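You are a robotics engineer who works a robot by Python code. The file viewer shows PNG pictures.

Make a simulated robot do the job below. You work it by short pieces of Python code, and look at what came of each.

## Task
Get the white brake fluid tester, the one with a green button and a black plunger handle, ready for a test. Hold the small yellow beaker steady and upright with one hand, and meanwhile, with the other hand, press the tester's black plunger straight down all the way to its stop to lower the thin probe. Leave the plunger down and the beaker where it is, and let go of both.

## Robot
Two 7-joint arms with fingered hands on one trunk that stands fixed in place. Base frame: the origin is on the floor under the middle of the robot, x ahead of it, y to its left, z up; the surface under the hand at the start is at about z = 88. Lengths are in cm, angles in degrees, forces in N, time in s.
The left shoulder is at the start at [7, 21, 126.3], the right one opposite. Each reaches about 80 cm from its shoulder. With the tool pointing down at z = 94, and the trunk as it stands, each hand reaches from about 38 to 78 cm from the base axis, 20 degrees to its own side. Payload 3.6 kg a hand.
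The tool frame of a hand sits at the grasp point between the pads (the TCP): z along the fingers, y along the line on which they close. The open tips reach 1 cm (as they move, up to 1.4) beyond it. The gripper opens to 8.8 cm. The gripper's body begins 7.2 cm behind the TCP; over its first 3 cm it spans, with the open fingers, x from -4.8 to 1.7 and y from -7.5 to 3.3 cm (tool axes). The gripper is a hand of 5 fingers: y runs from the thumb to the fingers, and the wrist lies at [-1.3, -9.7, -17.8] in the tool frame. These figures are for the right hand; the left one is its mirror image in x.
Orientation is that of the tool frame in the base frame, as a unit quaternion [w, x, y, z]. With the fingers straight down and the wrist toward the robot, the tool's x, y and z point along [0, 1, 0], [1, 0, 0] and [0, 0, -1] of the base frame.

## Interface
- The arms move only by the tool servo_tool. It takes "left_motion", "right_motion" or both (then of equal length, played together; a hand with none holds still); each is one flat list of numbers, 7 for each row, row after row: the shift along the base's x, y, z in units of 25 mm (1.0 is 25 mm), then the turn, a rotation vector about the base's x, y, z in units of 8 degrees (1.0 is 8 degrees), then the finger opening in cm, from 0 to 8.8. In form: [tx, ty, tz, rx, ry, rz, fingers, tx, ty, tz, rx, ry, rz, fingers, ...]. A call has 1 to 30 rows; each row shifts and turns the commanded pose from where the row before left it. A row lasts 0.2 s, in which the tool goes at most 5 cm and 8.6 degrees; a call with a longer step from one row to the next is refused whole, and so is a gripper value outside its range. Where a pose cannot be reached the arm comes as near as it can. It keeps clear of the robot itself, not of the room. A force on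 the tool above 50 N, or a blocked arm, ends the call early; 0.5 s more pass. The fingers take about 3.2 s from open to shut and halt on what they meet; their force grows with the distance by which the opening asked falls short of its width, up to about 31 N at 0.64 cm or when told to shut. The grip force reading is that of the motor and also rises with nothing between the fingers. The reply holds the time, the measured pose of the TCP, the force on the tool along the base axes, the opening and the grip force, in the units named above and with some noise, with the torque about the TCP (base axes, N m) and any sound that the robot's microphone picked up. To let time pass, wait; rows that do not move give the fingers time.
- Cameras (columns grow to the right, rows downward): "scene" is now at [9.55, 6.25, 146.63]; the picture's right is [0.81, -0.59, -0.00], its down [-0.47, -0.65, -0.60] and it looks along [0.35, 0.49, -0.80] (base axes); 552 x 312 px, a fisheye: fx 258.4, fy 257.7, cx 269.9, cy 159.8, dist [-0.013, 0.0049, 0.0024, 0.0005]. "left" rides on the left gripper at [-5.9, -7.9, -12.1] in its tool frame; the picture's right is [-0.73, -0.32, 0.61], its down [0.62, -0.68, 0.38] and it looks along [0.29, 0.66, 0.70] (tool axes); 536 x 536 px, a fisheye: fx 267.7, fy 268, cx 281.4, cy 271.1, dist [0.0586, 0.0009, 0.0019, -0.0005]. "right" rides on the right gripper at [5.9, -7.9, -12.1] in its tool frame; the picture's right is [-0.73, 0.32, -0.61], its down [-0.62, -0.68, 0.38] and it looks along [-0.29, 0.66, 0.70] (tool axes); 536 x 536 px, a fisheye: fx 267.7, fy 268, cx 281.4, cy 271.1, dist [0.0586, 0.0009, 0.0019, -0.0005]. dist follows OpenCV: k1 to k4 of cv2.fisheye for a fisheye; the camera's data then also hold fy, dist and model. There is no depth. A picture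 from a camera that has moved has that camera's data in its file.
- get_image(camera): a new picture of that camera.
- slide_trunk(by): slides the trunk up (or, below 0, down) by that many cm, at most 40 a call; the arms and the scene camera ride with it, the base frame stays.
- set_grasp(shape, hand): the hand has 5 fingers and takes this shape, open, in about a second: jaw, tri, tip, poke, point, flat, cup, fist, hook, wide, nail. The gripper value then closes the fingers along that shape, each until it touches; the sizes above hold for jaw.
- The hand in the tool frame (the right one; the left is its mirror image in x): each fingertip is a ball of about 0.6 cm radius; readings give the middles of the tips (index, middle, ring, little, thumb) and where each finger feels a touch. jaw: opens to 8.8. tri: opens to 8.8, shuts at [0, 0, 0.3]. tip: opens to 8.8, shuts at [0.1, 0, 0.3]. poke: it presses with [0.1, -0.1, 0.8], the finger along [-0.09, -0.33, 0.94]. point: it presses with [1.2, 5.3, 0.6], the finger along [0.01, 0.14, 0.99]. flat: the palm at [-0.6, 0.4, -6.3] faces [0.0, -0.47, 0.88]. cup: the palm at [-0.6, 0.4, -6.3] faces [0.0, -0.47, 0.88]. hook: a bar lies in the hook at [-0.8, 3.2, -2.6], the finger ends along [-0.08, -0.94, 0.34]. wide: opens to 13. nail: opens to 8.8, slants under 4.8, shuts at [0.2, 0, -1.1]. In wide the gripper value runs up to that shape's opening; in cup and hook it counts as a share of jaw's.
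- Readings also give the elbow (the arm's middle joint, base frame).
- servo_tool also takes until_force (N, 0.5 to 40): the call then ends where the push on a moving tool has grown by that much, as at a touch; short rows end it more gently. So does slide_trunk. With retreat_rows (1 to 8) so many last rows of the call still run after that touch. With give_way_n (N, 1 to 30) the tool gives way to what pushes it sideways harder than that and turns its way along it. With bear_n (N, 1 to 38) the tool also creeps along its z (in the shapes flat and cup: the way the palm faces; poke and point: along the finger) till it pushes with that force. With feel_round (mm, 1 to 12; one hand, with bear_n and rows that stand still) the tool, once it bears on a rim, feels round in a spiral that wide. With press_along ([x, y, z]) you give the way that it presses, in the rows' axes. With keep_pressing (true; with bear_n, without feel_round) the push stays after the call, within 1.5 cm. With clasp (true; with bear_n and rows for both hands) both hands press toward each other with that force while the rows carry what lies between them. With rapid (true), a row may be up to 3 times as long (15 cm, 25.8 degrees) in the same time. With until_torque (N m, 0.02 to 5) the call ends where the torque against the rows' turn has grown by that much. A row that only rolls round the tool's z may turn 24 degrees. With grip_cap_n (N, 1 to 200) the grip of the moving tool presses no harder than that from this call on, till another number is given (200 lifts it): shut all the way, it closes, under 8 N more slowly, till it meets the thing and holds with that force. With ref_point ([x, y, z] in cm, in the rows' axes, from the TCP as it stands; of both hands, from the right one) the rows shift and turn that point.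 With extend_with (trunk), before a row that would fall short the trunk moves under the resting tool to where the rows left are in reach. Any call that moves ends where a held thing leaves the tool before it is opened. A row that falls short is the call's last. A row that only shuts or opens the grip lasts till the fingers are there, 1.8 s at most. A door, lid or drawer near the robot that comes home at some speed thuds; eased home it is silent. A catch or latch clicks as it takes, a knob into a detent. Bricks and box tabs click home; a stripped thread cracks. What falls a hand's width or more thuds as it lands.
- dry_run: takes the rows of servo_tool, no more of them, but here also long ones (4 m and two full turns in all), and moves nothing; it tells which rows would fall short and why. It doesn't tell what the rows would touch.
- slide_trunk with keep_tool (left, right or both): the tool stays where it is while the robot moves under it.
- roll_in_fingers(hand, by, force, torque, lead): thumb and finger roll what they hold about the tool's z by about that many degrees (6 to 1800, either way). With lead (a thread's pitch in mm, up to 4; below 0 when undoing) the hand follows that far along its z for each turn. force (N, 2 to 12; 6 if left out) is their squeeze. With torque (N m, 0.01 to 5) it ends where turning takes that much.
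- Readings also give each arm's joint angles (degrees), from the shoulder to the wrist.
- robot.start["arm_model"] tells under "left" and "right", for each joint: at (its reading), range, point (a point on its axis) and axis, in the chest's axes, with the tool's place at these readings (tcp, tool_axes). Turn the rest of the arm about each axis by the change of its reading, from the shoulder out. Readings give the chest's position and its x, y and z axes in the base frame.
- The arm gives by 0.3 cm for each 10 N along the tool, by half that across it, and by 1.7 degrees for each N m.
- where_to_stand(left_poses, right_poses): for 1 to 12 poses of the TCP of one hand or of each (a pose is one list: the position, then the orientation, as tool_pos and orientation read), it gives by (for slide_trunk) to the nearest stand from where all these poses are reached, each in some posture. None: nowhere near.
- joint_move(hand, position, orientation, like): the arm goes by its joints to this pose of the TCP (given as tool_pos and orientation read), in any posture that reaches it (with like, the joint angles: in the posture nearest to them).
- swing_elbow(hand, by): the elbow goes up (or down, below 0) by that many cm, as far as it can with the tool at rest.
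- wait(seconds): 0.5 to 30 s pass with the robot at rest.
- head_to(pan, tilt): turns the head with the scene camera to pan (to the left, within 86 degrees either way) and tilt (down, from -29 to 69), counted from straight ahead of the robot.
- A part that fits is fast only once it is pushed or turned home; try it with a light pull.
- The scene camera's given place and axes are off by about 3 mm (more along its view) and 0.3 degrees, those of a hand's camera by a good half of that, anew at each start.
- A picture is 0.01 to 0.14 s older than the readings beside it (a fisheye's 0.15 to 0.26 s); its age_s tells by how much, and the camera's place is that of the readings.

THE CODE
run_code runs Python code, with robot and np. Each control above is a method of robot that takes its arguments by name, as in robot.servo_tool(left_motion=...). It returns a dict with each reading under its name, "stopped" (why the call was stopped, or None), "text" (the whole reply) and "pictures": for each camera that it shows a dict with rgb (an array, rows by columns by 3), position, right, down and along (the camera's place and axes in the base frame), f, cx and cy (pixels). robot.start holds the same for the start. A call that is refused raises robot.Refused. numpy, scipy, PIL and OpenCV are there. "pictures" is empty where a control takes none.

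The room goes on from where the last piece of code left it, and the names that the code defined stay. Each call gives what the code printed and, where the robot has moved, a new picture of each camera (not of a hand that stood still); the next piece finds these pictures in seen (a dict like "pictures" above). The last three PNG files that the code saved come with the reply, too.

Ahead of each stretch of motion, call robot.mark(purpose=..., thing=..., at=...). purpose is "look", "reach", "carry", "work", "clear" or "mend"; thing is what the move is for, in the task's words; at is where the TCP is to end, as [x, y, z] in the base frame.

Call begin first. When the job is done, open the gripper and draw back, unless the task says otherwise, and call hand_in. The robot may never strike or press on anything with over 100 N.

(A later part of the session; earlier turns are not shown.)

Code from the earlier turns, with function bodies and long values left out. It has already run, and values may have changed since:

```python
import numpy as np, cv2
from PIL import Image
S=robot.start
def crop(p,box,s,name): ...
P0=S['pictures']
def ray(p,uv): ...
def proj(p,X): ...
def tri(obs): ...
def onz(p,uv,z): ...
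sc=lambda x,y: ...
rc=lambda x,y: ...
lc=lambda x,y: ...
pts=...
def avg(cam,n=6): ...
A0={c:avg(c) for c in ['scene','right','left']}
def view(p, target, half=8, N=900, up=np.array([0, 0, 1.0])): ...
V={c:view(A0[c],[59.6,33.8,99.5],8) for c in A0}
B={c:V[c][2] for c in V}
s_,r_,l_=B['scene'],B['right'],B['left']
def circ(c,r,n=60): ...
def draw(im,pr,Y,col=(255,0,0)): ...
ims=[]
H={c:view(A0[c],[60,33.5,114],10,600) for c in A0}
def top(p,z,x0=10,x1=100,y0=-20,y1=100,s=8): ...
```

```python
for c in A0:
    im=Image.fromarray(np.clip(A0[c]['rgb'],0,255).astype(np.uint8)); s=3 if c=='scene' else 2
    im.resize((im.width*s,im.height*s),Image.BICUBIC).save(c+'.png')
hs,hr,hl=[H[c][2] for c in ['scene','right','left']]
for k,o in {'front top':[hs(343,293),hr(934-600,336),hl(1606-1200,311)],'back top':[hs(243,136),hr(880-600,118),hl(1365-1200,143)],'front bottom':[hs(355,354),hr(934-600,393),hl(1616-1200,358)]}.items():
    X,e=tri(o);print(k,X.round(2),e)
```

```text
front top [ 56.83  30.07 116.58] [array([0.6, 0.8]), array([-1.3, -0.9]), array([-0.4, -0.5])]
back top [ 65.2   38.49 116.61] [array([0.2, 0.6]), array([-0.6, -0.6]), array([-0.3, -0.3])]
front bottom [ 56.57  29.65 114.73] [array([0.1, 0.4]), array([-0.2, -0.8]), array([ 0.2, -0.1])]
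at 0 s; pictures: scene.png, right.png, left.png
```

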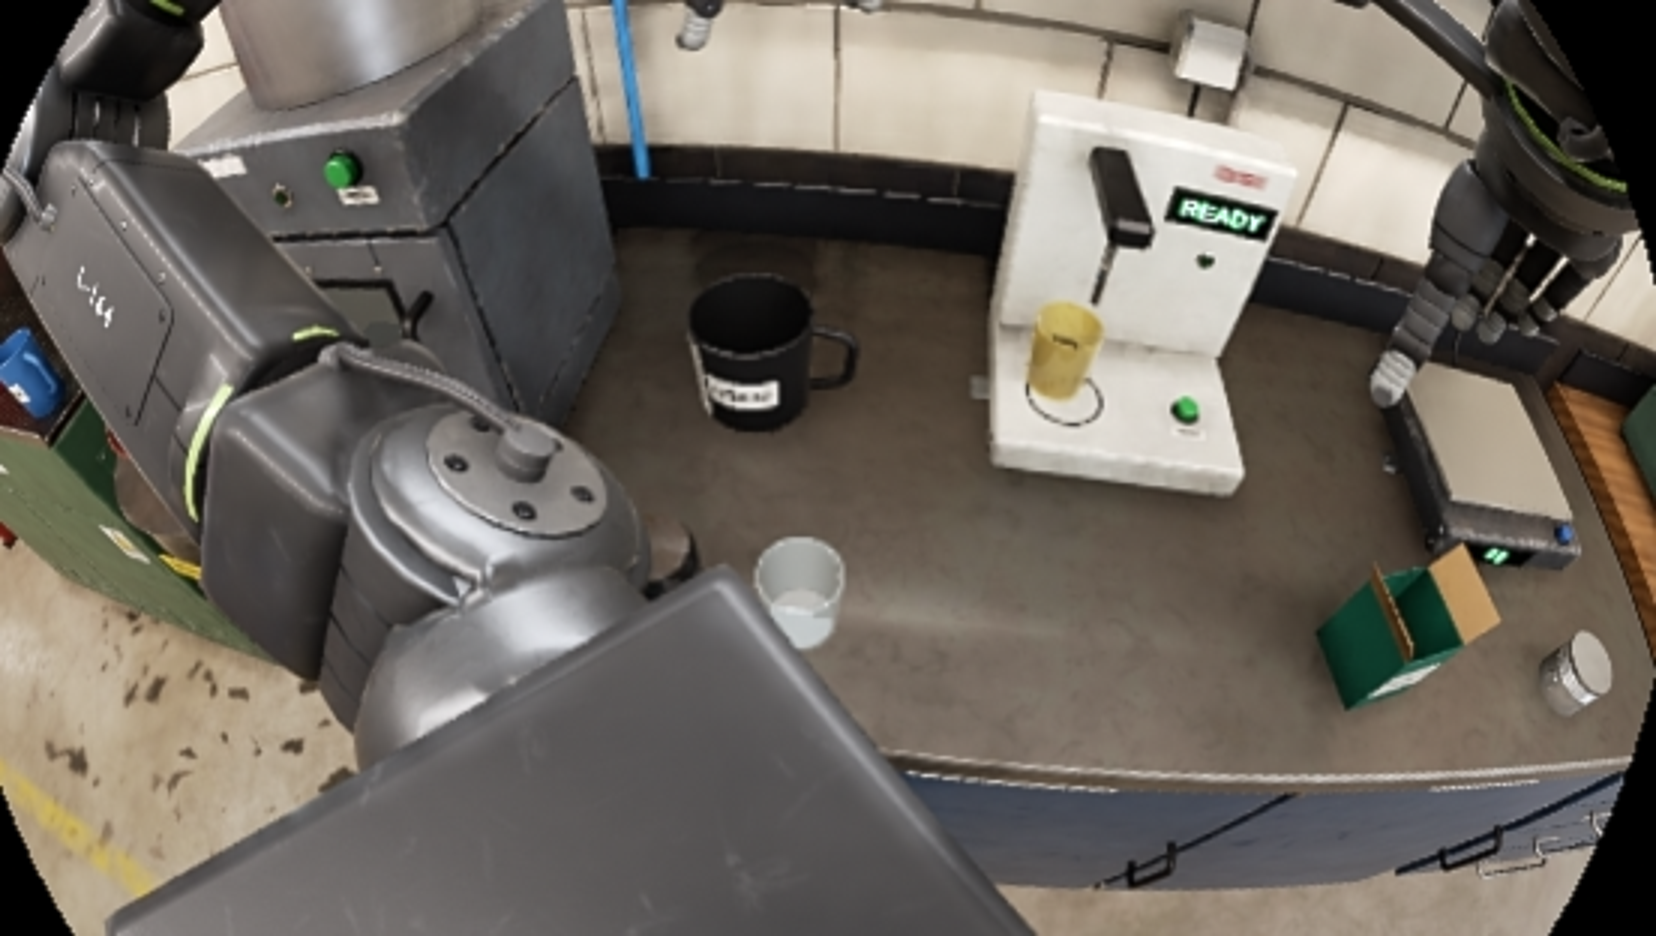

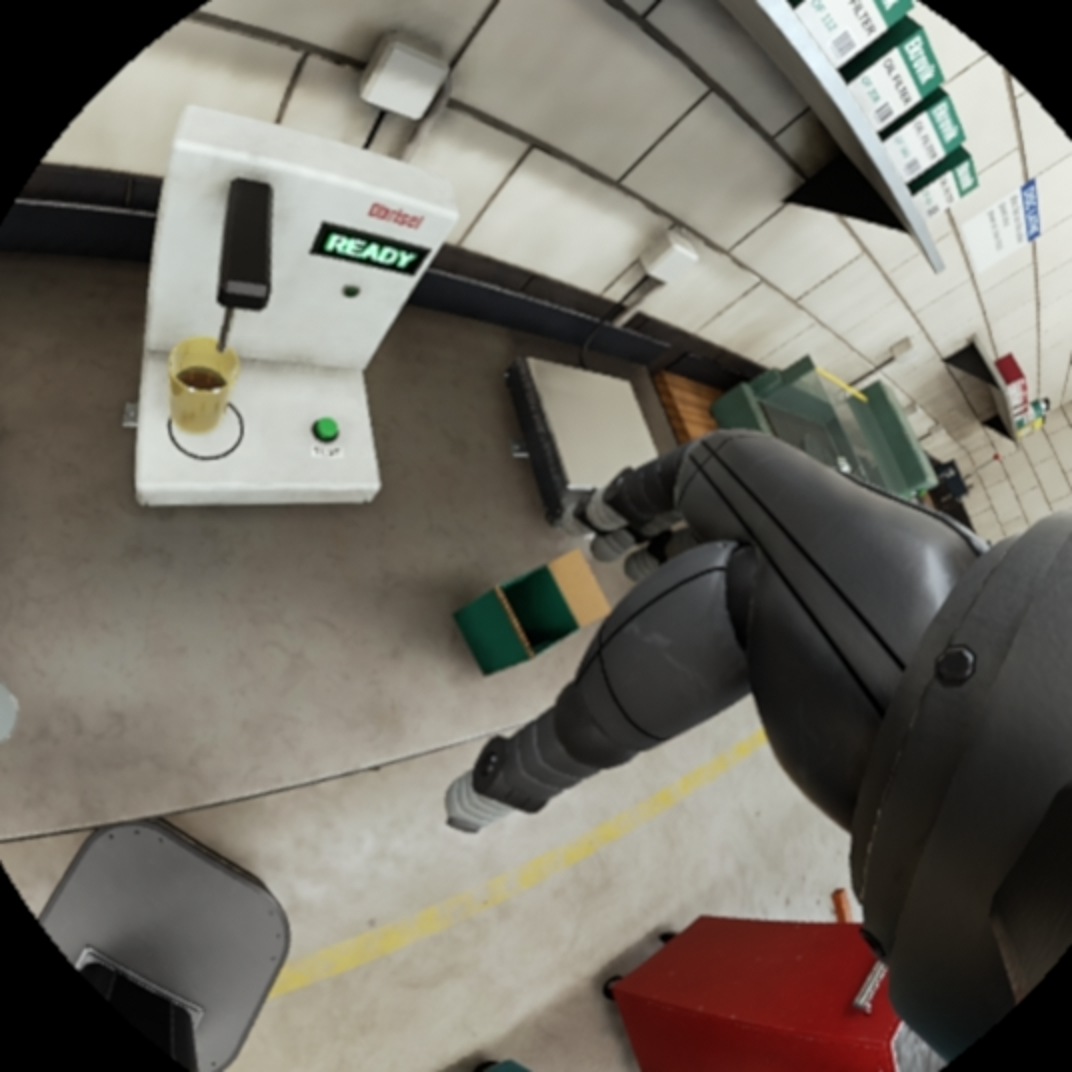

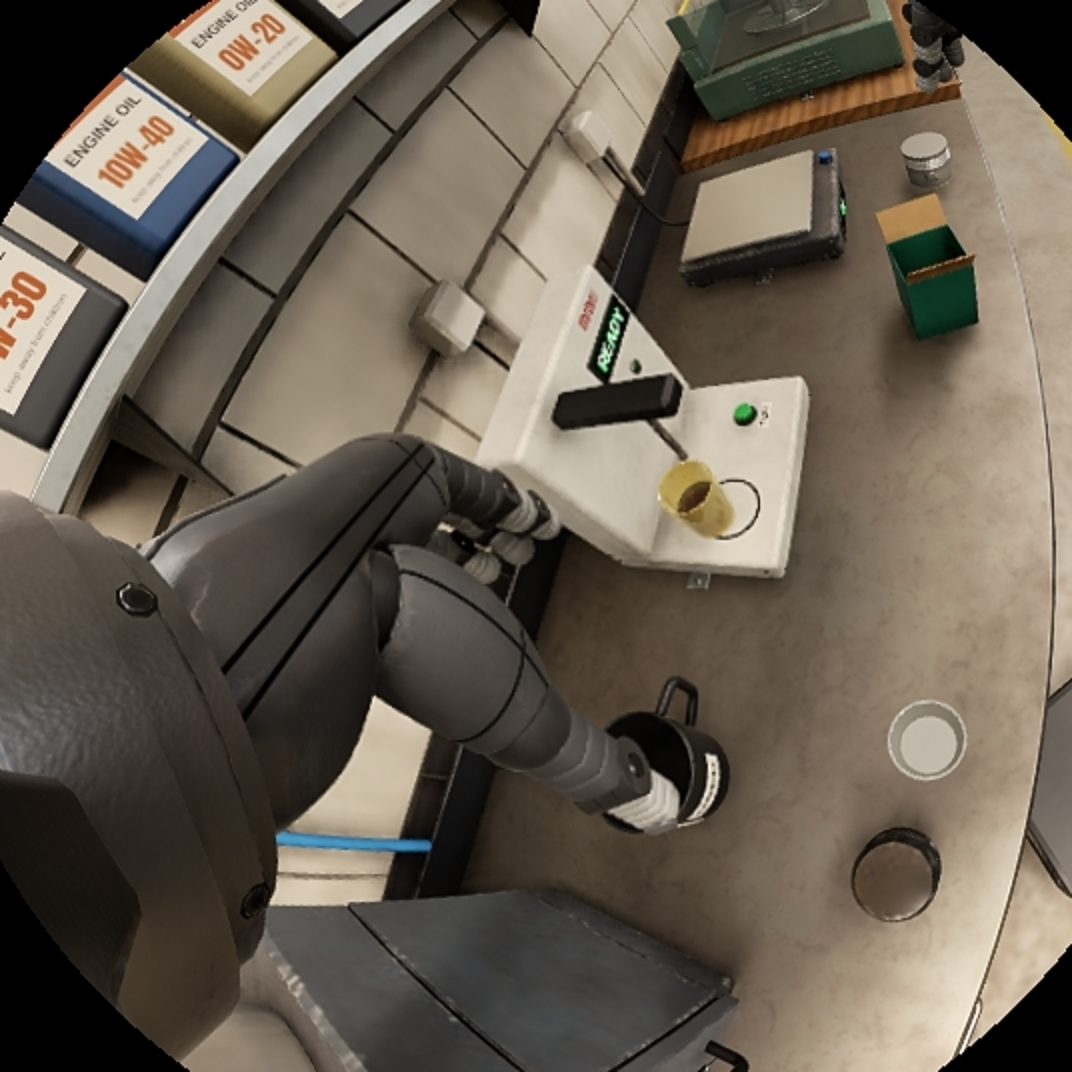

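```python
from scipy.spatial.transform import Rotation as Rot, Slerp
s3=lambda x,y:(A0['scene'],np.array([(x+.5)/3-.5,(y+.5)/3-.5]))
r2=lambda x,y:(A0['right'],np.array([(x+.5)/2-.5,(y+.5)/2-.5]))
l2=lambda x,y:(A0['left'],np.array([(x+.5)/2-.5,(y+.5)/2-.5]))
for k,o in {'cup rim':[s3(800,575),l2(927,740)],'mug handle':[s3(852,340),l2(672,683)],'mug rim':[s3(750,315),l2(648,773)],'socket':[s3(1212,55),r2(403,85),l2(455,320)],'bracket':[s3(980,387),r2(131,414),l2(699,580)],'shelfbr':[r2(785,200),l2(532,36)]}.items():
    X,e=tri(o);print(k,X.round(2),e)
print('grey corner',onz(*l2(735,990),88),onz(*l2(550,888),88))
for q in [(120,330),(240,165),(400,20)]: print('shelf ray',ray(*l2(*q))[1])
def Rq(q): return Rot.from_quat([q[1],q[2],q[3],q[0]])
def qR(R): q=R.as_quat(); return [q[3],q[0],q[1],q[2]]
def Rleft(psi,th):
    psi,th=np.radians([psi,th])
    z=np.array([np.cos(psi)*np.cos(th),np.sin(psi)*np.cos(th),-np.sin(th)]);y=np.array([-np.sin(psi),np.cos(psi),0]);x=np.cross(y,z)
    return Rot.from_matrix(np.stack([x,y,z],1))
def Rright(psi,t):
    psi,t=np.radians([psi,t]);f=np.array([np.cos(psi),np.sin(psi),0]);up=np.array([0,0,1.])
    z=-up*np.cos(t)+f*np.sin(t);y=f*np.cos(t)+up*np.sin(t);x=np.cross(y,z)
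    return Rot.from_matrix(np.stack([x,y,z],1))
def rows(Ps,Rs,g):
    out=[]
    for i in range(1,len(Ps)):
        out+=list((np.array(Ps[i])-Ps[i-1])/2.5)+list(np.degrees((Rs[i]*Rs[i-1].inv()).as_rotvec())/8)+[g[i-1] if hasattr(g,'__len__') else g]
    return [float(v) for v in out]
def bez(C,s):
    C=[np.array(c,float) for c in C]
    while len(C)>1: C=[a*(1-s)+b*s for a,b in zip(C[:-1],C[1:])]
    return C[0]
def path(C,R0,R1,n,rend=1.0):
    t=np.linspace(0,1,n+1);s=0.5*t+0.5*(3*t**2-2*t**3)
    sl=Slerp([0,1],Rot.concatenate([R0,R1]))
    return [bez(C,a) for a in s],[sl(min(1,a/rend)) for a in s]
BK=np.array([59.95,34.65,99.0])
RL=Rleft(-25,15);RR=Rright(46,28)
zl=RL.as_matrix()[:,2]
preL=BK-zl*8
hov=np.array([58.4,31.7,121.5])
pl,rl=path([S['left_tool_pos'],[42,40,125],preL-zl*3+[0,0,5],preL],Rq(S['left_orientation']),RL,20,0.9)
pr_,rr=path([S['right_tool_pos'],[50,17,130],[57,29,127],hov],Rq(S['right_orientation']),RR,20,0.9)
print(preL, 'wrist',BK+RL.apply([1.3,-9.7,-17.8]),'cam',BK+RL.apply([-5.9,-7.9,-12.1]))
print('Rwrist',hov+RR.apply([-1.3,-9.7,-17.8]),'Rcam',hov+RR.apply([5.9,-7.9,-12.1]))
d=robot.dry_run(left_motion=rows(pl+[BK,BK],rl+[RL,RL],8.8),right_motion=rows(pr_+[hov-[0,0,5],hov-[0,0,16]],rr+[RR,RR],8.8))
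print(d)
```

```text
cup rim [26.18 30.46 95.99] [array([ 0.4, -0.1]), array([0.1, 0.6])]
mug handle [44.21 47.61 97.35] [array([-0.1,  0. ]), array([ 0. , -0.1])]
mug rim [ 36.28  52.43 101.14] [array([ 0.2, -0. ]), array([0. , 0.2])]
socket [ 88.17  42.38 121.3 ] [array([-0.2,  1.4]), array([-0. , -1.4]), array([-0.4, -0.9])]
bracket [56.84 41.08 89.1 ] [array([ 0.4, -0.2]), array([-0.1,  0.4]), array([-0.1,  0.4])]
shelfbr [135.82  -0.57 134.58] [array([-0.6,  0.4]), array([-0.4, -0.5])]
grey corner [13.7683555 59.6521823 88.       ] [33.01443647 77.85759763 88.        ]
shelf ray [0.86884326 0.48424379 0.10305019]
shelf ray [0.97841613 0.18555003 0.09095639]
shelf ray [ 0.98806918 -0.143803    0.05513621]
[ 52.94659122  37.91574315 101.07055236] wrist [ 39.96307768  33.26728912 102.35127543] cam [ 47.40262127  31.78425323 107.83067282]
Rwrist [ 47.58069862  18.62486194 132.66259299] Rcam [ 45.36437394  26.69459764 128.47484053]
{'stopped': None, 'text': 'left hand would fall short: row 21, 22 (row 21: joint 1 at its end (1 is at the shoulder); short by 6.8 cm and 0.0 degrees; another posture of the arm reaches the last pose; with extend_with the robot looks for a place from which the rows are in reach)\nleft fingertips at the last pose, as now bent (base frame): [[62.1, 38.8, 99.6], [61.9, 39.0, 98.2], [61.4, 39.3, 97.0], [59.6, 39.9, 96.1], [57.8, 29.9, 99.1]]\nright fingertips at the last pose, as now bent (base frame): [[60.9, 35.0, 107.7], [62.0, 34.1, 107.7], [62.9, 33.1, 107.9], [63.2, 31.5, 109.3], [55.1, 28.4, 103.1]]', 'left hand would fall short': 'row 21, 22 (row 21: joint 1 at its end (1 is at the shoulder); short by 6.8 cm and 0.0 degrees; another posture of the arm reaches the last pose; with extend_with the robot looks for a place from which the rows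 are in reach)', 'left fingertips at the last pose, as now bent (base frame)': [[62.1, 38.8, 99.6], [61.9, 39.0, 98.2], [61.4, 39.3, 97.0], [59.6, 39.9, 96.1], [57.8, 29.9, 99.1]], 'right fingertips at the last pose, as now bent (base frame)': [[60.9, 35.0, 107.7], [62.0, 34.1, 107.7], [62.9, 33.1, 107.9], [63.2, 31.5, 109.3], [55.1, 28.4, 103.1]], 'pictures': {}}
at 0 s; pictures: scene
```

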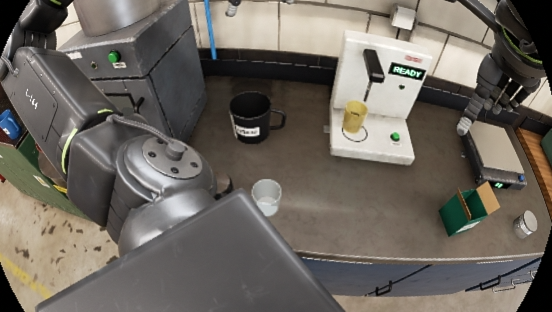

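```python
from scipy.optimize import least_squares
AM=S['arm_model'];CH=np.array(S['chest position']);CA=np.array(S['chest axes']).T
def fk(h,q,ch=None):
    m=AM[h];R=np.eye(3);t=np.zeros(3);pts=[];ch=CH if ch is None else ch
    for i in range(7):
        p=np.array(m['point'][i]);a=np.array(m['axis'][i]);a=a/np.linalg.norm(a)
        pts.append(R@p+t)
        Ri=Rot.from_rotvec(a*np.radians(q[i]-m['at'][i])).as_matrix()
        t=t+R@(p-Ri@p);R=R@Ri
    T=R@np.array(m['tcp'])+t;A=R@np.array(m['tool_axes']).T
    return ch+CA@T,Rot.from_matrix(CA@A),np.array([ch+CA@p for p in pts])
def ik(h,P,R,q0,w=0.002,elz=None,ch=None):
    lo,hi=np.array(AM[h]['range']).T
    def f(q):
        T,A,pts=fk(h,q,ch)
        e=list(T-P)+list((A*R.inv()).as_rotvec()*30)+list(w*(q-np.array(q0)))
        if elz is not None:e.append(0.2*(pts[3][2]-elz))
        return e
    r=least_squares(f,np.clip(q0,lo+.1,hi-.1),bounds=(lo,hi))
    return r.x,np.linalg.norm(r.fun[:6])
np.set_printoptions(suppress=True,precision=1,linewidth=160)
print(fk('left',S['left_joint angles'])[0],fk('left',S['left_joint angles'])[2][3])
for psi,th in [(-25,15),(-15,15),(-30,20)]:
  R=Rleft(psi,th);z=R.as_matrix()[:,2]
  for nm,P in [('pre',BK-8*z),('grasp',BK)]:
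    for elz in [108,114,120,126]:
        q,e=ik('left',P,R,[20,50,-30,90,60,-20,0],elz=elz)
        print(psi,th,nm,elz,q,round(e,2),fk('left',q)[2][3])
```

```text
[ 30.4  37.2 134.3] [ -4.2  46.7 139.2]
-25 15 pre 108 [-13.8  54.3  -5.9 114.2 155.2  36.5 -19.9] 0.0 [  5.4  45.8 108. ]
-25 15 pre 114 [ -5.7  68.9 -23.7 114.2 148.2  44.1   1.6] 0.0 [  8.4  49.2 114. ]
-25 15 pre 120 [ 35.2  79.2 -73.6 114.2 145.9  52.6  18.9] 0.0 [ 12.5  50.6 119.9]
-25 15 pre 126 [  99.1   72.8 -147.   114.2  146.9   61.7   35.1] 0.01 [ 17.8  49.9 125.6]
-25 15 grasp 108 [ 25.8 -23.   52.7 100.5  29.7 -44.5  15.2] 0.23 [ 21.2  11.2 100.9]
-25 15 grasp 114 [ 34.9  63.7 -65.4 100.8 149.9  48.6   8. ] 0.0 [ 17.1  47.4 114. ]
-25 15 grasp 120 [  69.4   64.4 -109.7  100.8  151.7   56.3   25.2] 0.0 [ 21.4  47.5 119.9]
-25 15 grasp 126 [  95.3   53.6 -147.   100.8  156.5   64.1   43.6] 0.01 [ 26.6  44.8 125.7]
-15 15 pre 108 [ -6.7  55.4 -18.  118.2 150.2  56.  -13.4] 0.0 [  7.6  45.8 108. ]
-15 15 pre 114 [ 10.   68.8 -43.  118.2 151.   64.    2.7] 0.0 [ 11.3  48.9 114. ]
-15 15 pre 120 [ 55.7  74.4 -96.4 118.2 153.9  71.3  17.8] 0.0 [ 15.9  49.8 119.9]
-15 15 pre 126 [  97.6   65.  -147.   118.2  159.2   78.3   34.4] 0.0 [ 21.5  48.2 125.8]
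-15 15 grasp 108 [ 19.2  52.5 -41.9 102.  151.   56.8  -7.9] 0.0 [ 15.7  44.2 108. ]
-15 15 grasp 114 [ 42.4  60.6 -74.3 102.  155.1  63.9   8.1] 0.0 [ 19.3  46.4 113.9]
-15 15 grasp 120 [  72.6   59.5 -113.6  102.   160.9   69.8   24. ] 0.0 [ 23.7  46.1 119.9]
-15 15 grasp 126 [  85.4   55.3 -131.7  102.   164.    72.2   33. ] 0.25 [ 26.   45.  122.9]
-30 20 pre 108 [-13.9  53.4   0.5 113.7  -5.3 -31.7 138. ] 0.01 [  5.4  45.7 107.9]
-30 20 pre 114 [-10.8  67.9 -12.6 113.7 -19.  -35.  165.3] 0.01 [  7.5  49.2 113.9]
-30 20 pre 120 [ -7.3  72.6 -18.9 114.  -21.  -36.8 172. ] 0.26 [  8.4  50.  116. ]
-30 20 pre 126 [ -6.4  73.8 -19.8 114.3 -19.9 -37.2 172. ] 0.62 [  8.6  50.2 116.6]
-30 20 grasp 108 [ 10.7  53.6 -27.1 101.2 -16.1 -35.  152.3] 0.01 [ 13.1  45.  107.9]
-30 20 grasp 114 [ 25.3  63.3 -50.1 101.3 -21.9 -39.3 172. ] 0.07 [ 15.4  47.4 112.9]
-30 20 grasp 120 [ 27.3  64.2 -52.3 101.7 -20.7 -39.7 172. ] 0.42 [ 15.6  47.6 113.4]
-30 20 grasp 126 [ 29.3  65.  -54.6 102.1 -19.5 -40.1 172. ] 0.77 [ 15.8  47.8 114. ]
at 0 s; pictures: none, as the robot has not moved
```

```python
O=np.array([59.23,32.55,0]);U=np.array([0.695,0.719,0]);W=np.array([-0.719,0.695,0])
def tf(X):X=np.atleast_2d(X)-O;return np.stack([X@U,X@W,X[:,2]],1)
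def dbox(Y,lo,hi):return np.linalg.norm(np.maximum(0,np.maximum(np.array(lo)-Y,Y-np.array(hi))),axis=1)
def dcyl(X,c,r,zt):return np.hypot(np.maximum(0,np.linalg.norm(X[:,:2]-c,axis=1)-r),np.maximum(0,X[:,2]-zt))
HS=np.array([[-.5,4.9,.2,1],[.9,5,.2,1],[2.3,5,0,1],[3.6,4.8,-1.6,1],[0,-5,0,1],[-.8,5,-3,1.2],[3.6,4.5,-4,1.2],[-.8,2.5,-7,1.5],[3.4,2.5,-7,1.5],[0,-4.3,-4,1.3],[0,-3,-8,2],[1.3,-2,-9,3.5],[1.3,-5.5,-12.5,4.5],[1.3,-9.7,-17.8,5],[-5.9,-7.9,-12.1,3]])
def clear(h,q):
    T,A,pts=fk(h,q);hs=HS.copy()
    if h=='right':hs[:,0]*=-1
    X=np.vstack([T+A.apply(hs[:,:3])]+[pts[3]*(1-a)+pts[5]*a for a in np.linspace(0,1,7)]);r=np.r_[hs[:,3],[5.5]*7]
    Y=tf(X)
    D={'base':dbox(Y,[-7,-18.6,88],[15,7,93.7]),'tower':dbox(Y,[8.8,-18.6,88],[15,7,118.3]),'handle':dbox(Y,[-4.2,-1.8,114.6],[9,1.8,116.8]),'beaker':dcyl(X,BK[:2],3.3,101.2),'mug':np.minimum(dcyl(X,[36.3,52.4],6,101.3),dcyl(X,[43,48.3],2.5,99.5)),'cup':dcyl(X,[26.2,30.5],3.4,96)}
    return T,pts[3],{k:round(float((v-r).min()),1) for k,v in D.items()}
RL=Rleft(-24,17);zl=RL.as_matrix()[:,2];preL=BK-zl*8+[0,0,1.0]
qpre,e=ik('left',preL,RL,[0,70,-30,114,148,44,2],elz=115.5);print(qpre,e,preL)
q0=np.array(S['left_joint angles'])
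for a in np.linspace(0,1,11): print(round(a,1),*clear('left',q0*(1-a)+qpre*a))
qg,e=ik('left',BK,RL,qpre);print(qg,*clear('left',qg))
q=np.array(S['right_joint angles'])
for P,R in zip(pr_+[hov-[0,0,5],hov-[0,0,10],hov-[0,0,16]],rr+[RR]*3):
    q,e=ik('right',P,R,q);print(q,round(e,2),fk('right',q)[2][3])
```

```text
[ -2.9  71.9 -25.7 117.1 154.2  47.6  -1.7] 0.0003438266224586927 [ 53.   37.8 102.3]
0.0 [ 30.4  37.2 134.3] [ -4.2  46.7 139.2] {'base': 41.9, 'tower': 28.9, 'handle': 25.8, 'beaker': 38.2, 'mug': 32.7, 'cup': 37.4}
0.1 [ 35.2  33.9 132.7] [ -1.2  48.2 138.5] {'base': 39.1, 'tower': 24.9, 'handle': 21.0, 'beaker': 34.4, 'mug': 32.4, 'cup': 35.3}
0.2 [ 39.2  30.8 131.4] [  1.6  49.4 137.2] {'base': 37.1, 'tower': 22.5, 'handle': 17.1, 'beaker': 31.7, 'mug': 31.6, 'cup': 33.7}
0.3 [ 42.8  28.4 130.3] [  4.1  50.4 135.4] {'base': 36.0, 'tower': 20.6, 'handle': 14.5, 'beaker': 29.9, 'mug': 31.4, 'cup': 32.9}
0.4 [ 46.1  27.1 129.1] [  6.3  51.1 133.2] {'base': 33.8, 'tower': 18.5, 'handle': 12.4, 'beaker': 28.2, 'mug': 29.8, 'cup': 32.5}
0.5 [ 49.3  26.8 127.4] [  8.1  51.5 130.6] {'base': 31.5, 'tower': 15.5, 'handle': 9.8, 'beaker': 25.6, 'mug': 25.3, 'cup': 31.4}
0.6 [ 52.1  27.8 124.9] [  9.4  51.7 127.7] {'base': 28.7, 'tower': 11.4, 'handle': 6.6, 'beaker': 22.2, 'mug': 20.6, 'cup': 26.9}
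0.7 [ 54.3  29.6 121.1] [ 10.1  51.6 124.7] {'base': 24.4, 'tower': 7.2, 'handle': 2.1, 'beaker': 17.6, 'mug': 15.7, 'cup': 22.1}
0.8 [ 55.4  32.2 116. ] [ 10.3  51.3 121.6] {'base': 19.3, 'tower': 5.1, 'handle': -0.7, 'beaker': 11.8, 'mug': 11.2, 'cup': 16.9}
0.9 [ 55.1  35.1 109.6] [ 10.   50.7 118.5] {'base': 12.3, 'tower': 3.7, 'handle': 4.2, 'beaker': 5.8, 'mug': 7.8, 'cup': 11.6}
1.0 [ 53.   37.8 102.3] [  9.   49.8 115.5] {'base': 6.3, 'tower': 4.3, 'handle': 12.1, 'beaker': 4.7, 'mug': 2.8, 'cup': 6.2}
[ 14.6  54.6 -35.1 101.8 154.8  43.6 -14. ] [59.9 34.7 99. ] [ 14.1  45.1 108.4] {'base': 1.3, 'tower': 1.1, 'handle': 6.7, 'beaker': 0.6, 'mug': 5.3, 'cup': 4.6}
[142.    9.2 -99.2 101.5 -76.6  80.7 -90. ] 0.0 [ 26.3 -23.1 150.3]
[141.2   8.1 -99.5 100.1 -78.1  79.4 -91.1] 0.0 [ 26.6 -22.5 150. ]
[140.2   6.9 -99.8  98.3 -79.8  77.7 -92.5] 0.0 [ 27.1 -21.8 149.7]
[ 139.     5.4 -100.1   96.1  -81.8   75.7  -94.1] 0.0 [ 27.5 -21.  149.3]
[ 137.7    3.7 -100.6   93.7  -83.9   73.3  -95.9] 0.0 [ 28.1 -20.1 148.8]
[ 136.2    1.8 -101.    90.9  -86.2   70.7  -97.9] 0.0 [ 28.7 -19.1 148.1]
[ 134.5   -0.2 -101.5   87.9  -88.5   67.7 -100. ] 0.0 [ 29.2 -18.1 147.4]
[ 132.7   -2.3 -102.    84.6  -90.8   64.6 -102.3] 0.0 [ 29.8 -16.9 146.6]
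[ 130.7   -4.5 -102.6   81.1  -93.    61.2 -104.7] 0.0 [ 30.4 -15.8 145.7]
[ 128.6   -6.7 -103.1   77.5  -95.1   57.6 -107.2] 0.0 [ 30.9 -14.6 144.6]
[ 126.4   -8.8 -103.6   73.8  -97.1   53.9 -109.8] 0.0 [ 31.4 -13.5 143.5]
[ 124.1  -10.9 -104.2   70.2  -98.9   50.1 -112.5] 0.0 [ 31.8 -12.5 142.4]
[ 121.8  -12.8 -104.7   66.6 -100.4   46.3 -115.3] 0.0 [ 32.2 -11.5 141.2]
[ 119.5  -14.5 -105.1   63.2 -101.7   42.5 -118.2] 0.0 [ 32.6 -10.6 140. ]
[ 117.2  -16.  -105.5   60.  -102.7   38.7 -121.1] 0.0 [ 32.8  -9.9 138.8]
[ 115.1  -17.3 -105.9   57.2 -103.5   35.1 -124. ] 0.0 [ 33.1  -9.2 137.7]
[ 113.   -18.3 -106.2   54.9 -104.    31.8 -126.8] 0.0 [ 33.3  -8.7 136.6]
[ 111.1  -19.  -106.5   52.9 -104.3   28.7 -129.6] 0.0 [ 33.5  -8.4 135.7]
[ 109.8  -20.4 -106.6   50.5 -103.8   27.9 -131.3] 0.0 [ 33.4  -7.7 135. ]
[ 108.7  -21.5 -106.8   48.5 -103.4   27.6 -132.4] 0.0 [ 33.3  -7.2 134.4]
[ 107.9  -22.3 -107.    47.2 -103.3   27.3 -133.1] 0.0 [ 33.2  -6.8 134. ]
[ 103.2  -22.3 -110.3   49.2 -114.6   24.7 -122.9] 0.0 [ 33.8  -6.9 131.6]
[  96.7  -22.7 -111.7   48.6 -126.2   23.2 -115.3] 0.0 [ 34.1  -6.7 128.5]
[  84.2  -23.  -105.3   44.2 -140.    23.4 -117.3] 0.0 [ 33.9  -6.5 122.9]
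at 0 s; pictures: none, as the robot has not moved
```

```python
print('grey top corner', [ (z,onz(*s3(403,120),z)) for z in (115,120,125)])
for P,psi,th,elz in [([47,37,108],-22,22,112),([48,36.5,107],-22,20,112),([49,37,106],-22,20,111),([47,36,106],-20,20,110)]:
    P=np.array(P,float);R=Rleft(psi,th)
    qs,e=ik('left',P,R,[0,70,-30,114,148,44,2],elz=elz);print(P,qs,round(e,2))
    res=[clear('left',q0*(1-a)+qs*a) for a in np.linspace(0,1,21)]
    print({k:min(r[2][k] for r in res) for k in res[0][2]})
    print([r[0] for r in res[::4]]);print([r[1] for r in res[::4]])
```

```text
grey top corner [(115, array([ 16.5,  91.5, 115. ])), (120, array([ 15.4,  78. , 120. ])), (125, array([ 14.3,  64.5, 125. ]))]
[ 47.  37. 108.] [-37.6  70.2  12.4 135.6 164.   55.6 -16.2] 1.32
{'base': 12.8, 'tower': 9.4, 'handle': 1.2, 'beaker': 9.4, 'mug': 5.4, 'cup': 10.6}
[array([ 30.4,  37.2, 134.3]), array([ 38.4,  26.9, 130.6]), array([ 43.1,  20.1, 129. ]), array([ 47.7,  20.1, 126.9]), array([ 50.7,  26.9, 119.9]), array([ 46.8,  36.8, 107.3])]
[array([ -4.2,  46.7, 139.2]), array([  2.9,  49.3, 137.9]), array([  8. ,  51. , 133.5]), array([  9.9,  51.7, 127.4]), array([  8.2,  51.4, 121.2]), array([  3.3,  50.1, 116.9])]
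[ 48.   36.5 107. ] [-28.8  66.1   5.5 133.3 164.   54.3 -19.7] 0.59
{'base': 11.6, 'tower': 8.6, 'handle': 0.9, 'beaker': 8.5, 'mug': 5.1, 'cup': 9.8}
[array([ 30.4,  37.2, 134.3]), array([ 38.5,  27.3, 130.8]), array([ 43.5,  20.7, 129.5]), array([ 48.3,  20.9, 127.5]), array([ 51.5,  27.4, 120.1]), array([ 47.9,  36.4, 106.7])]
[array([ -4.2,  46.7, 139.2]), array([  2.8,  49.5, 137.4]), array([  7.9,  51.2, 132.6]), array([  9.9,  51.7, 126.1]), array([  8.4,  51. , 119.5]), array([  3.6,  49.2, 114.3])]
[ 49.  37. 106.] [-24.8  64.2   2.5 130.1 164.   52.2 -21.4] 0.51
{'base': 10.6, 'tower': 7.4, 'handle': 0.8, 'beaker': 7.6, 'mug': 4.4, 'cup': 9.0}
[array([ 30.4,  37.2, 134.3]), array([ 38.6,  27.6, 131. ]), array([ 43.9,  21.5, 129.8]), array([ 49. ,  21.9, 127.6]), array([ 52.4,  28.4, 119.8]), array([ 48.9,  36.9, 105.7])]
[array([ -4.2,  46.7, 139.2]), array([  2.8,  49.6, 137.2]), array([  7.9,  51.3, 132.2]), array([ 10. ,  51.7, 125.5]), array([  8.6,  50.8, 118.6]), array([  4. ,  48.7, 113.1])]
[ 47.  36. 106.] [-27.5  57.8   5.6 134.9 164.   55.8 -27.7] 0.19
{'base': 11.2, 'tower': 9.4, 'handle': 1.4, 'beaker': 8.6, 'mug': 4.7, 'cup': 9.2}
[array([ 30.4,  37.2, 134.3]), array([ 38.5,  26.7, 130.7]), array([ 43.3,  20. , 129.8]), array([ 48. ,  20.4, 128.1]), array([ 51.1,  27.3, 120.3]), array([ 47. ,  36. , 105.9])]
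[array([ -4.2,  46.7, 139.2]), array([  3.2,  49.8, 136.7]), array([  8.4,  51.5, 131. ]), array([ 10.1,  51.6, 123.5]), array([  7.8,  50.1, 116.2]), array([  2.1,  47.2, 110.7])]
at 0 s; pictures: none, as the robot has not moved
```

```python
import itertools
out=[]
for P,psi,th,elz in itertools.product([[48,41,111],[50,41,108],[47,42,116],[51,41,106]],[-30,-38],[22,32,42],[112,117]):
    P=np.array(P,float);R=Rleft(psi,th)
    qs,e=ik('left',P,R,[0,70,-30,114,148,44,2],elz=elz)
    if e>0.05: 
        continue
    res=[clear('left',q0*(1-a)+qs*a) for a in np.linspace(0,1,15)]
    T=np.array([r[0] for r in res]);L=np.linalg.norm(np.diff(T,axis=0),axis=1).sum()/np.linalg.norm(T[-1]-T[0])
    print(P,psi,th,elz,qs,round(L,2),{k:min(r[2][k] for r in res) for k in res[0][2]})
```

```text
at 0 s; pictures: none, as the robot has not moved
```

```python
for P,psi,th,elz in itertools.product([[48,41,111],[50,41,108],[47,42,116],[51,41,106]],[-30,-38],[12,20,28],[114,119]):
    P=np.array(P,float);R=Rleft(psi,th)
    qs,e=ik('left',P,R,[0,70,-30,114,148,44,2],elz=elz)
    res=[clear('left',q0*(1-a)+qs*a) for a in np.linspace(0,1,15)]
    T=np.array([r[0] for r in res]);L=np.linalg.norm(np.diff(T,axis=0),axis=1).sum()/np.linalg.norm(T[-1]-T[0])
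    print(P,psi,th,elz,qs,round(e,2),round(L,2),{k:min(r[2][k] for r in res) for k in ['tower','handle','mug','cup']})
```

```text
[ 48.  41. 111.] -30 12 114 [ 129.8  114.1 -147.   126.9  164.    29.4  -11.3] 0.28 1.09 {'tower': 8.8, 'handle': 10.9, 'mug': 6.5, 'cup': 13.3}
[ 48.  41. 111.] -30 12 119 [ 124.5  111.  -143.5  127.   161.5   30.5   -5.9] 0.0 1.09 {'tower': 8.6, 'handle': 10.8, 'mug': 6.7, 'cup': 13.6}
[ 48.  41. 111.] -30 20 114 [ 103.3  104.6 -126.1  128.   164.    34.3   -4.2] 1.22 1.15 {'tower': 7.9, 'handle': 10.0, 'mug': 6.9, 'cup': 14.5}
[ 48.  41. 111.] -30 20 119 [  92.2  103.2 -115.9  128.2  164.    34.9   -1.3] 0.76 1.17 {'tower': 7.7, 'handle': 9.5, 'mug': 7.2, 'cup': 15.0}
[ 48.  41. 111.] -30 28 114 [ 42.1 102.9 -71.  128.5 164.   37.    4.6] 2.16 1.28 {'tower': 7.3, 'handle': 6.9, 'mug': 7.2, 'cup': 15.9}
[ 48.  41. 111.] -30 28 119 [ 30.  104.6 -59.9 128.7 164.   37.5   7.8] 1.69 1.3 {'tower': 7.3, 'handle': 6.3, 'mug': 7.4, 'cup': 16.4}
[ 48.  41. 111.] -38 12 114 [ 127.   113.6 -143.2  122.1  164.    16.2  -10.7] 0.35 1.06 {'tower': 8.1, 'handle': 11.5, 'mug': 6.4, 'cup': 14.5}
[ 48.  41. 111.] -38 12 119 [ 123.4  112.  -140.4  122.4  162.4   16.7   -7.4] 0.0 1.06 {'tower': 8.1, 'handle': 11.4, 'mug': 6.7, 'cup': 14.9}
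[ 48.  41. 111.] -38 20 114 [ 102.   105.9 -122.9  123.6  164.    20.6   -5.6] 0.92 1.1 {'tower': 7.8, 'handle': 10.0, 'mug': 7.1, 'cup': 16.0}
[ 48.  41. 111.] -38 20 119 [  95.5  105.1 -117.   123.9  164.    21.    -3.9] 0.53 1.11 {'tower': 7.8, 'handle': 9.7, 'mug': 7.4, 'cup': 16.4}
[ 48.  41. 111.] -38 28 114 [ 54.5 103.6 -80.4 124.5 164.   23.8   0.4] 1.54 1.19 {'tower': 7.4, 'handle': 7.8, 'mug': 7.7, 'cup': 17.5}
[ 48.  41. 111.] -38 28 119 [ 46.4 104.3 -72.8 124.7 164.   24.1   2.3] 1.14 1.21 {'tower': 7.3, 'handle': 7.4, 'mug': 8.0, 'cup': 17.8}
[ 50.  41. 108.] -30 12 114 [-34.8  63.   18.4 121.  163.9  27.6 -16.5] 0.0 1.63 {'tower': 4.9, 'handle': 1.9, 'mug': 4.4, 'cup': 11.1}
[ 50.  41. 108.] -30 12 119 [ 118.    99.6 -147.   121.2  145.3   36.2   17.3] 0.18 1.09 {'tower': 5.9, 'handle': 8.4, 'mug': 4.5, 'cup': 11.2}
[ 50.  41. 108.] -30 20 114 [-48.9  75.4  26.2 122.6 164.   33.7  -8.6] 0.81 1.63 {'tower': 5.1, 'handle': 0.7, 'mug': 5.1, 'cup': 12.4}
[ 50.  41. 108.] -30 20 119 [-56.   78.1  32.3 122.8 164.   34.4  -5.6] 0.36 1.66 {'tower': 5.2, 'handle': 0.2, 'mug': 5.3, 'cup': 12.9}
[ 50.  41. 108.] -30 28 114 [ 54.1  96.1 -83.5 123.3 164.   37.7   1. ] 1.81 1.22 {'tower': 5.4, 'handle': 6.0, 'mug': 5.3, 'cup': 13.6}
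[ 50.  41. 108.] -30 28 119 [ 27.   97.6 -57.7 123.6 164.   38.3   4.5] 1.35 1.28 {'tower': 5.2, 'handle': 4.7, 'mug': 5.6, 'cup': 14.1}
[ 50.  41. 108.] -38 12 114 [ 122.2  104.  -147.   117.2  138.3   21.    20.2] 0.47 1.05 {'tower': 6.4, 'handle': 9.8, 'mug': 4.1, 'cup': 12.9}
[ 50.  41. 108.] -38 12 119 [ 120.9  102.5 -147.   116.7  135.7   22.5   23.7] 0.16 1.05 {'tower': 6.1, 'handle': 9.4, 'mug': 3.9, 'cup': 12.7}
[ 50.  41. 108.] -38 20 114 [-53.4  75.1  32.2 118.3 164.   20.4  -9.6] 0.64 1.59 {'tower': 5.3, 'handle': 0.2, 'mug': 4.9, 'cup': 13.9}
[ 50.  41. 108.] -38 20 119 [-58.2  76.6  36.4 118.6 164.   20.9  -7.9] 0.25 1.6 {'tower': 5.3, 'handle': -0.0, 'mug': 5.3, 'cup': 14.3}
[ 50.  41. 108.] -38 28 114 [ 71.1  97.6 -97.7 119.5 164.   24.6  -2.9] 1.26 1.14 {'tower': 5.4, 'handle': 6.9, 'mug': 5.9, 'cup': 15.3}
[ 50.  41. 108.] -38 28 119 [ 54.9  97.8 -82.3 119.7 164.   25.   -0.9] 0.86 1.17 {'tower': 5.3, 'handle': 6.2, 'mug': 6.1, 'cup': 15.6}
[ 47.  42. 116.] -30 12 114 [ 103.6  110.4 -119.8  130.1  164.    29.4   -1.2] 1.05 1.17 {'tower': 9.6, 'handle': 11.6, 'mug': 10.7, 'cup': 17.5}
[ 47.  42. 116.] -30 12 119 [  96.8  109.3 -113.7  130.3  164.    29.9    1.1] 0.62 1.19 {'tower': 9.4, 'handle': 11.6, 'mug': 10.9, 'cup': 17.9}
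[ 47.  42. 116.] -30 20 114 [ 64.8 108.1 -86.2 130.6 164.   31.5   5.9] 1.87 1.27 {'tower': 8.9, 'handle': 10.8, 'mug': 10.9, 'cup': 19.0}
[ 47.  42. 116.] -30 20 119 [ 56.4 108.6 -78.6 130.8 164.   31.9   8.4] 1.43 1.3 {'tower': 8.8, 'handle': 10.3, 'mug': 11.1, 'cup': 19.5}
[ 47.  42. 116.] -30 28 114 [ 28.8 114.  -55.8 130.5 164.   31.7  14.3] 2.49 1.35 {'tower': 8.5, 'handle': 8.7, 'mug': 11.2, 'cup': 20.9}
[ 47.  42. 116.] -30 28 119 [ 24.  115.8 -51.7 130.7 164.   31.9  16.9] 2.04 1.36 {'tower': 8.5, 'handle': 8.5, 'mug': 11.4, 'cup': 21.3}
[ 47.  42. 116.] -38 12 114 [ 103.4  111.3 -117.7  125.2  164.    15.5   -1.6] 0.81 1.1 {'tower': 9.3, 'handle': 12.3, 'mug': 10.9, 'cup': 18.9}
[ 47.  42. 116.] -38 12 119 [  99.2  110.6 -113.9  125.5  164.    15.9   -0.1] 0.44 1.12 {'tower': 9.3, 'handle': 12.3, 'mug': 11.1, 'cup': 19.3}
[ 47.  42. 116.] -38 20 114 [ 71.8 108.9 -90.4 126.  164.   17.8   3.1] 1.36 1.18 {'tower': 8.8, 'handle': 11.1, 'mug': 11.4, 'cup': 20.6}
[ 47.  42. 116.] -38 20 119 [ 66.5 109.1 -85.5 126.2 164.   18.2   4.7] 0.98 1.2 {'tower': 8.7, 'handle': 10.9, 'mug': 11.6, 'cup': 20.9}
[ 47.  42. 116.] -38 28 114 [ 40.  112.3 -63.  126.2 164.   18.9   8.5] 1.84 1.25 {'tower': 8.4, 'handle': 9.5, 'mug': 11.8, 'cup': 22.3}
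[ 47.  42. 116.] -38 28 119 [ 36.2 113.3 -59.6 126.4 164.   19.1  10.1] 1.46 1.26 {'tower': 8.4, 'handle': 9.4, 'mug': 12.0, 'cup': 22.6}
[ 51.  41. 106.] -30 12 114 [-30.   64.8  10.5 117.2 155.6  27.6  -8. ] 0.0 1.51 {'tower': 4.0, 'handle': 0.8, 'mug': 2.7, 'cup': 9.6}
[ 51.  41. 106.] -30 12 119 [-35.5  76.1   8.1 117.2 144.7  33.7  12.4] 0.0 1.45 {'tower': 4.0, 'handle': -0.8, 'mug': 2.7, 'cup': 9.6}
[ 51.  41. 106.] -30 20 114 [-34.9  73.2  12.7 119.2 164.   32.8 -11.8] 0.51 1.53 {'tower': 4.0, 'handle': 0.6, 'mug': 3.9, 'cup': 11.1}
[ 51.  41. 106.] -30 20 119 [-38.2  76.2  14.8 119.5 164.   33.5  -8.8] 0.06 1.53 {'tower': 4.0, 'handle': 0.3, 'mug': 4.2, 'cup': 11.6}
[ 51.  41. 106.] -30 28 114 [  94.7   93.3 -124.3  120.2  164.    37.6   -1.5] 1.49 1.15 {'tower': 4.5, 'handle': 6.1, 'mug': 4.2, 'cup': 12.3}
[ 51.  41. 106.] -30 28 119 [ 31.8  93.3 -62.7 120.4 164.   38.3   1.9] 1.06 1.25 {'tower': 4.2, 'handle': 4.1, 'mug': 4.4, 'cup': 12.7}
[ 51.  41. 106.] -38 12 114 [-31.3  64.2  14.3 112.8 158.2  14.1 -11.3] 0.0 1.46 {'tower': 4.0, 'handle': 0.5, 'mug': 1.9, 'cup': 11.3}
[ 51.  41. 106.] -38 12 119 [ 113.5   94.6 -147.   113.   125.7   29.6   38.7] 0.16 1.07 {'tower': 4.6, 'handle': 7.8, 'mug': 2.0, 'cup': 11.3}
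[ 51.  41. 106.] -38 20 114 [-39.3  73.7  18.1 114.9 164.   19.7 -12.5] 0.44 1.48 {'tower': 4.1, 'handle': -0.2, 'mug': 3.2, 'cup': 12.6}
[ 51.  41. 106.] -38 20 119 [-42.1  75.4  20.2 115.2 164.   20.2 -10.7] 0.05 1.49 {'tower': 4.2, 'handle': -0.3, 'mug': 3.6, 'cup': 13.0}
[ 51.  41. 106.] -38 28 114 [-66.   83.6  39.5 116.1 164.   24.3  -6.8] 1.32 1.54 {'tower': 4.5, 'handle': -1.0, 'mug': 4.2, 'cup': 13.7}
[ 51.  41. 106.] -38 28 119 [-66.   83.9  39.4 116.  164.   24.5  -6.6] 1.3 1.54 {'tower': 4.4, 'handle': -1.0, 'mug': 4.2, 'cup': 13.7}
at 0 s; pictures: none, as the robot has not moved
```

```python
def sim(h,Ps,Rs,q,sub=3):
    out=[]
    for i in range(1,len(Ps)):
        sl=Slerp([0,1],Rot.concatenate([Rs[i-1],Rs[i]]))
        for a in np.arange(1,sub+1)/sub:
            q,e=ik(h,np.array(Ps[i-1])*(1-a)+np.array(Ps[i])*a,sl(a),q,w=0.01)
        out.append((q,e))
    return out
for psi,th in [(-22,12),(-15,12)]:
  R=Rleft(psi,th);z=R.as_matrix()[:,2];pre=BK-8*z+[0,0,.7]
  for C in ([[42,40,125],pre-3*z+[0,0,5]],[[42,37,122],pre-3*z+[0,-2,4]],[[48,40,128],pre-2*z+[0,0,8]]):
    p,r=path([S['left_tool_pos']]+C+[pre],Rq(S['left_orientation']),R,20,0.95)
    p2=p+[pre+(BK-pre)*a for a in np.arange(1,9)/8];r2_=r+[R]*8
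    d=robot.dry_run(left_motion=rows(p2,r2_,8.8));print(psi,th,C,d['text'].split('\n')[0])
    o=sim('left',p2,r2_,q0)
    for i in [4,9,14,19,27]:print('   ',o[i][0],round(o[i][1],2),fk('left',o[i][0])[2][3])
```

```text
-22 12 [[42, 40, 125], array([ 50. ,  38.7, 107. ])] left hand would fall short: row 20, 21, 22, 23, 24, 25, 26, 27, 28 (row 20: joint 1, 6 at its end (1 is at the shoulder); short by 0.3 cm and 0.0 degrees; another posture of the arm reaches the last pose; with extend_with the robot looks for a place from which the rows are in reach)
    [ 55.1 121.7 -32.2 128.  107.6 -53.3  39. ] 0.0 [ -3.8  48.  136.8]
    [ 62.4 110.7 -68.1 132.5  47.  -28.1 101.1] 0.01 [  0.1  50.7 131.2]
    [ 119.5   96.5 -147.   125.7  -18.2  -41.2  172. ] 1.33 [  6.5  51.7 123.3]
    [ 122.2  101.  -147.   126.6   -9.7  -41.5  172. ] 9.27 [  4.6  51.4 122. ]
    [ 10.6  49.5 -29.7 100.2 -33.8 -42.4 170.3] 0.0 [ 13.3  43.4 106.2]
-22 12 [[42, 37, 122], array([ 50. ,  36.7, 106. ])] left hand would fall short: row 20, 21, 22, 23, 24, 25, 26, 27, 28 (row 20: joint 1, 6 at its end (1 is at the shoulder); short by 0.4 cm and 0.0 degrees; another posture of the arm reaches the last pose; with extend_with the robot looks for a place from which the rows are in reach)
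    [ 54.2 122.  -32.7 131.4 104.8 -51.1  42.9] 0.0 [ -3.7  47.9 137.1]
    [ 62.9 108.6 -70.9 135.3  37.7 -30.9 109.2] 0.01 [  1.   51.  130.5]
    [ 118.5   95.3 -147.   126.9  -17.7  -43.1  172. ] 1.97 [  7.   51.7 123.6]
    [ 122.2  101.  -147.   126.6   -9.7  -41.5  172. ] 9.27 [  4.6  51.4 122. ]
    [ 10.6  49.5 -29.7 100.2 -33.8 -42.4 170.3] 0.0 [ 13.3  43.4 106.2]
-22 12 [[48, 40, 128], array([ 50.9,  38.3, 109.8])] left hand would fall short: row 20, 21, 22, 23, 24, 25, 26, 27, 28 (row 20: joint 1, 6 at its end (1 is at the shoulder); short by 0.4 cm and 0.0 degrees; another posture of the arm reaches the last pose; with extend_with the robot looks for a place from which the rows are in reach)
    [ 46.7 118.2 -23.2 123.2 106.8 -55.1  40.4] 0.0 [ -1.   48.6 137.5]
    [ 49.8 107.7 -52.2 128.3  52.5 -29.7  99.7] 0.01 [  2.7  51.  132.3]
    [ 121.    94.4 -147.   125.1  -16.   -41.9  172. ] 0.89 [  7.6  51.7 123.9]
    [ 122.2  101.  -147.   126.6   -9.7  -41.5  172. ] 9.27 [  4.6  51.4 122. ]
    [ 10.6  49.5 -29.7 100.2 -33.8 -42.4 170.3] 0.0 [ 13.3  43.4 106.2]
-15 12 [[42, 40, 125], array([ 49.6,  37.4, 107. ])] left hand would fall short: row 15, 16, 17, 18, 19, 20, 21, 22, 23, 24, 25, 26 (row 15: joint 7 at its end (1 is at the shoulder); short by 1.5 cm and 5.0 degrees; another posture of the arm reaches the last pose; with extend_with the robot looks for a place from which the rows are in reach)
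    [ 55.  122.5 -32.1 129.4 105.7 -52.4  41.7] 0.0 [ -4.1  47.7 137.1]
    [ 64.3 110.1 -69.7 136.1  37.5 -34.1 111. ] 0.01 [  0.2  50.8 130.7]
    [ 118.4   93.8 -147.   130.   -15.6  -52.6  172. ] 2.15 [  7.7  51.7 124. ]
    [ 122.1  100.1 -147.   130.3   -8.   -50.7  172. ] 10.48 [  5.   51.5 122.2]
    [ 13.2  47.5 -33.1 100.9 -34.5 -52.6 170.7] 0.0 [ 14.3  42.6 105.6]
-15 12 [[42, 37, 122], array([ 49.6,  35.4, 106. ])] left hand would fall short: row 15, 16, 17, 18, 19, 21, 22, 23 (row 15: joint 7 at its end (1 is at the shoulder); short by 1.6 cm and 6.0 degrees; another posture of the arm reaches the last pose; with extend_with the robot looks for a place from which the rows are in reach)
    [ 54.1 122.8 -32.6 132.7 102.7 -50.3  45.8] 0.0 [ -4.   47.7 137.3]
    [ 63.1 107.8 -71.4 138.7  29.6 -37.4 117.8] 0.01 [  1.4  51.1 130.2]
    [ -8.1  81.1 -22.5 128.1 -21.8 -56.3 172. ] 0.01 [  8.8  51.2 120.2]
    [ -6.9  56.  -19.2 117.6 -34.  -55.6 172. ] 0.0 [  7.5  45.9 108.2]
    [ 10.2  43.9 -27.4 100.9 -35.  -50.2 166.1] 0.0 [ 13.6  41.3 104.1]
-15 12 [[48, 40, 128], array([ 50.5,  37.2, 109.8])] left hand would fall short: row 15, 16, 17, 18, 19, 20 (row 15: joint 7 at its end (1 is at the shoulder); short by 1.0 cm and 3.0 degrees; another posture of the arm reaches the last pose; with extend_with the robot looks for a place from which the rows are in reach)
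    [ 46.8 119.  -23.4 124.6 105.  -54.1  43. ] 0.0 [ -1.3  48.4 137.8]
    [ 51.3 106.9 -53.2 131.9  43.2 -35.5 109.4] 0.01 [  2.8  51.1 131.9]
    [ -2.6  84.7 -24.9 127.6 -17.  -55.2 172. ] 0.18 [  9.4  51.5 122.2]
    [ -6.9  56.  -19.2 117.6 -34.  -55.6 172. ] 0.0 [  7.5  45.9 108.2]
    [ 10.2  43.9 -27.4 100.9 -35.  -50.2 166.1] 0.0 [ 13.6  41.3 104.1]
at 0 s; pictures: scene
```

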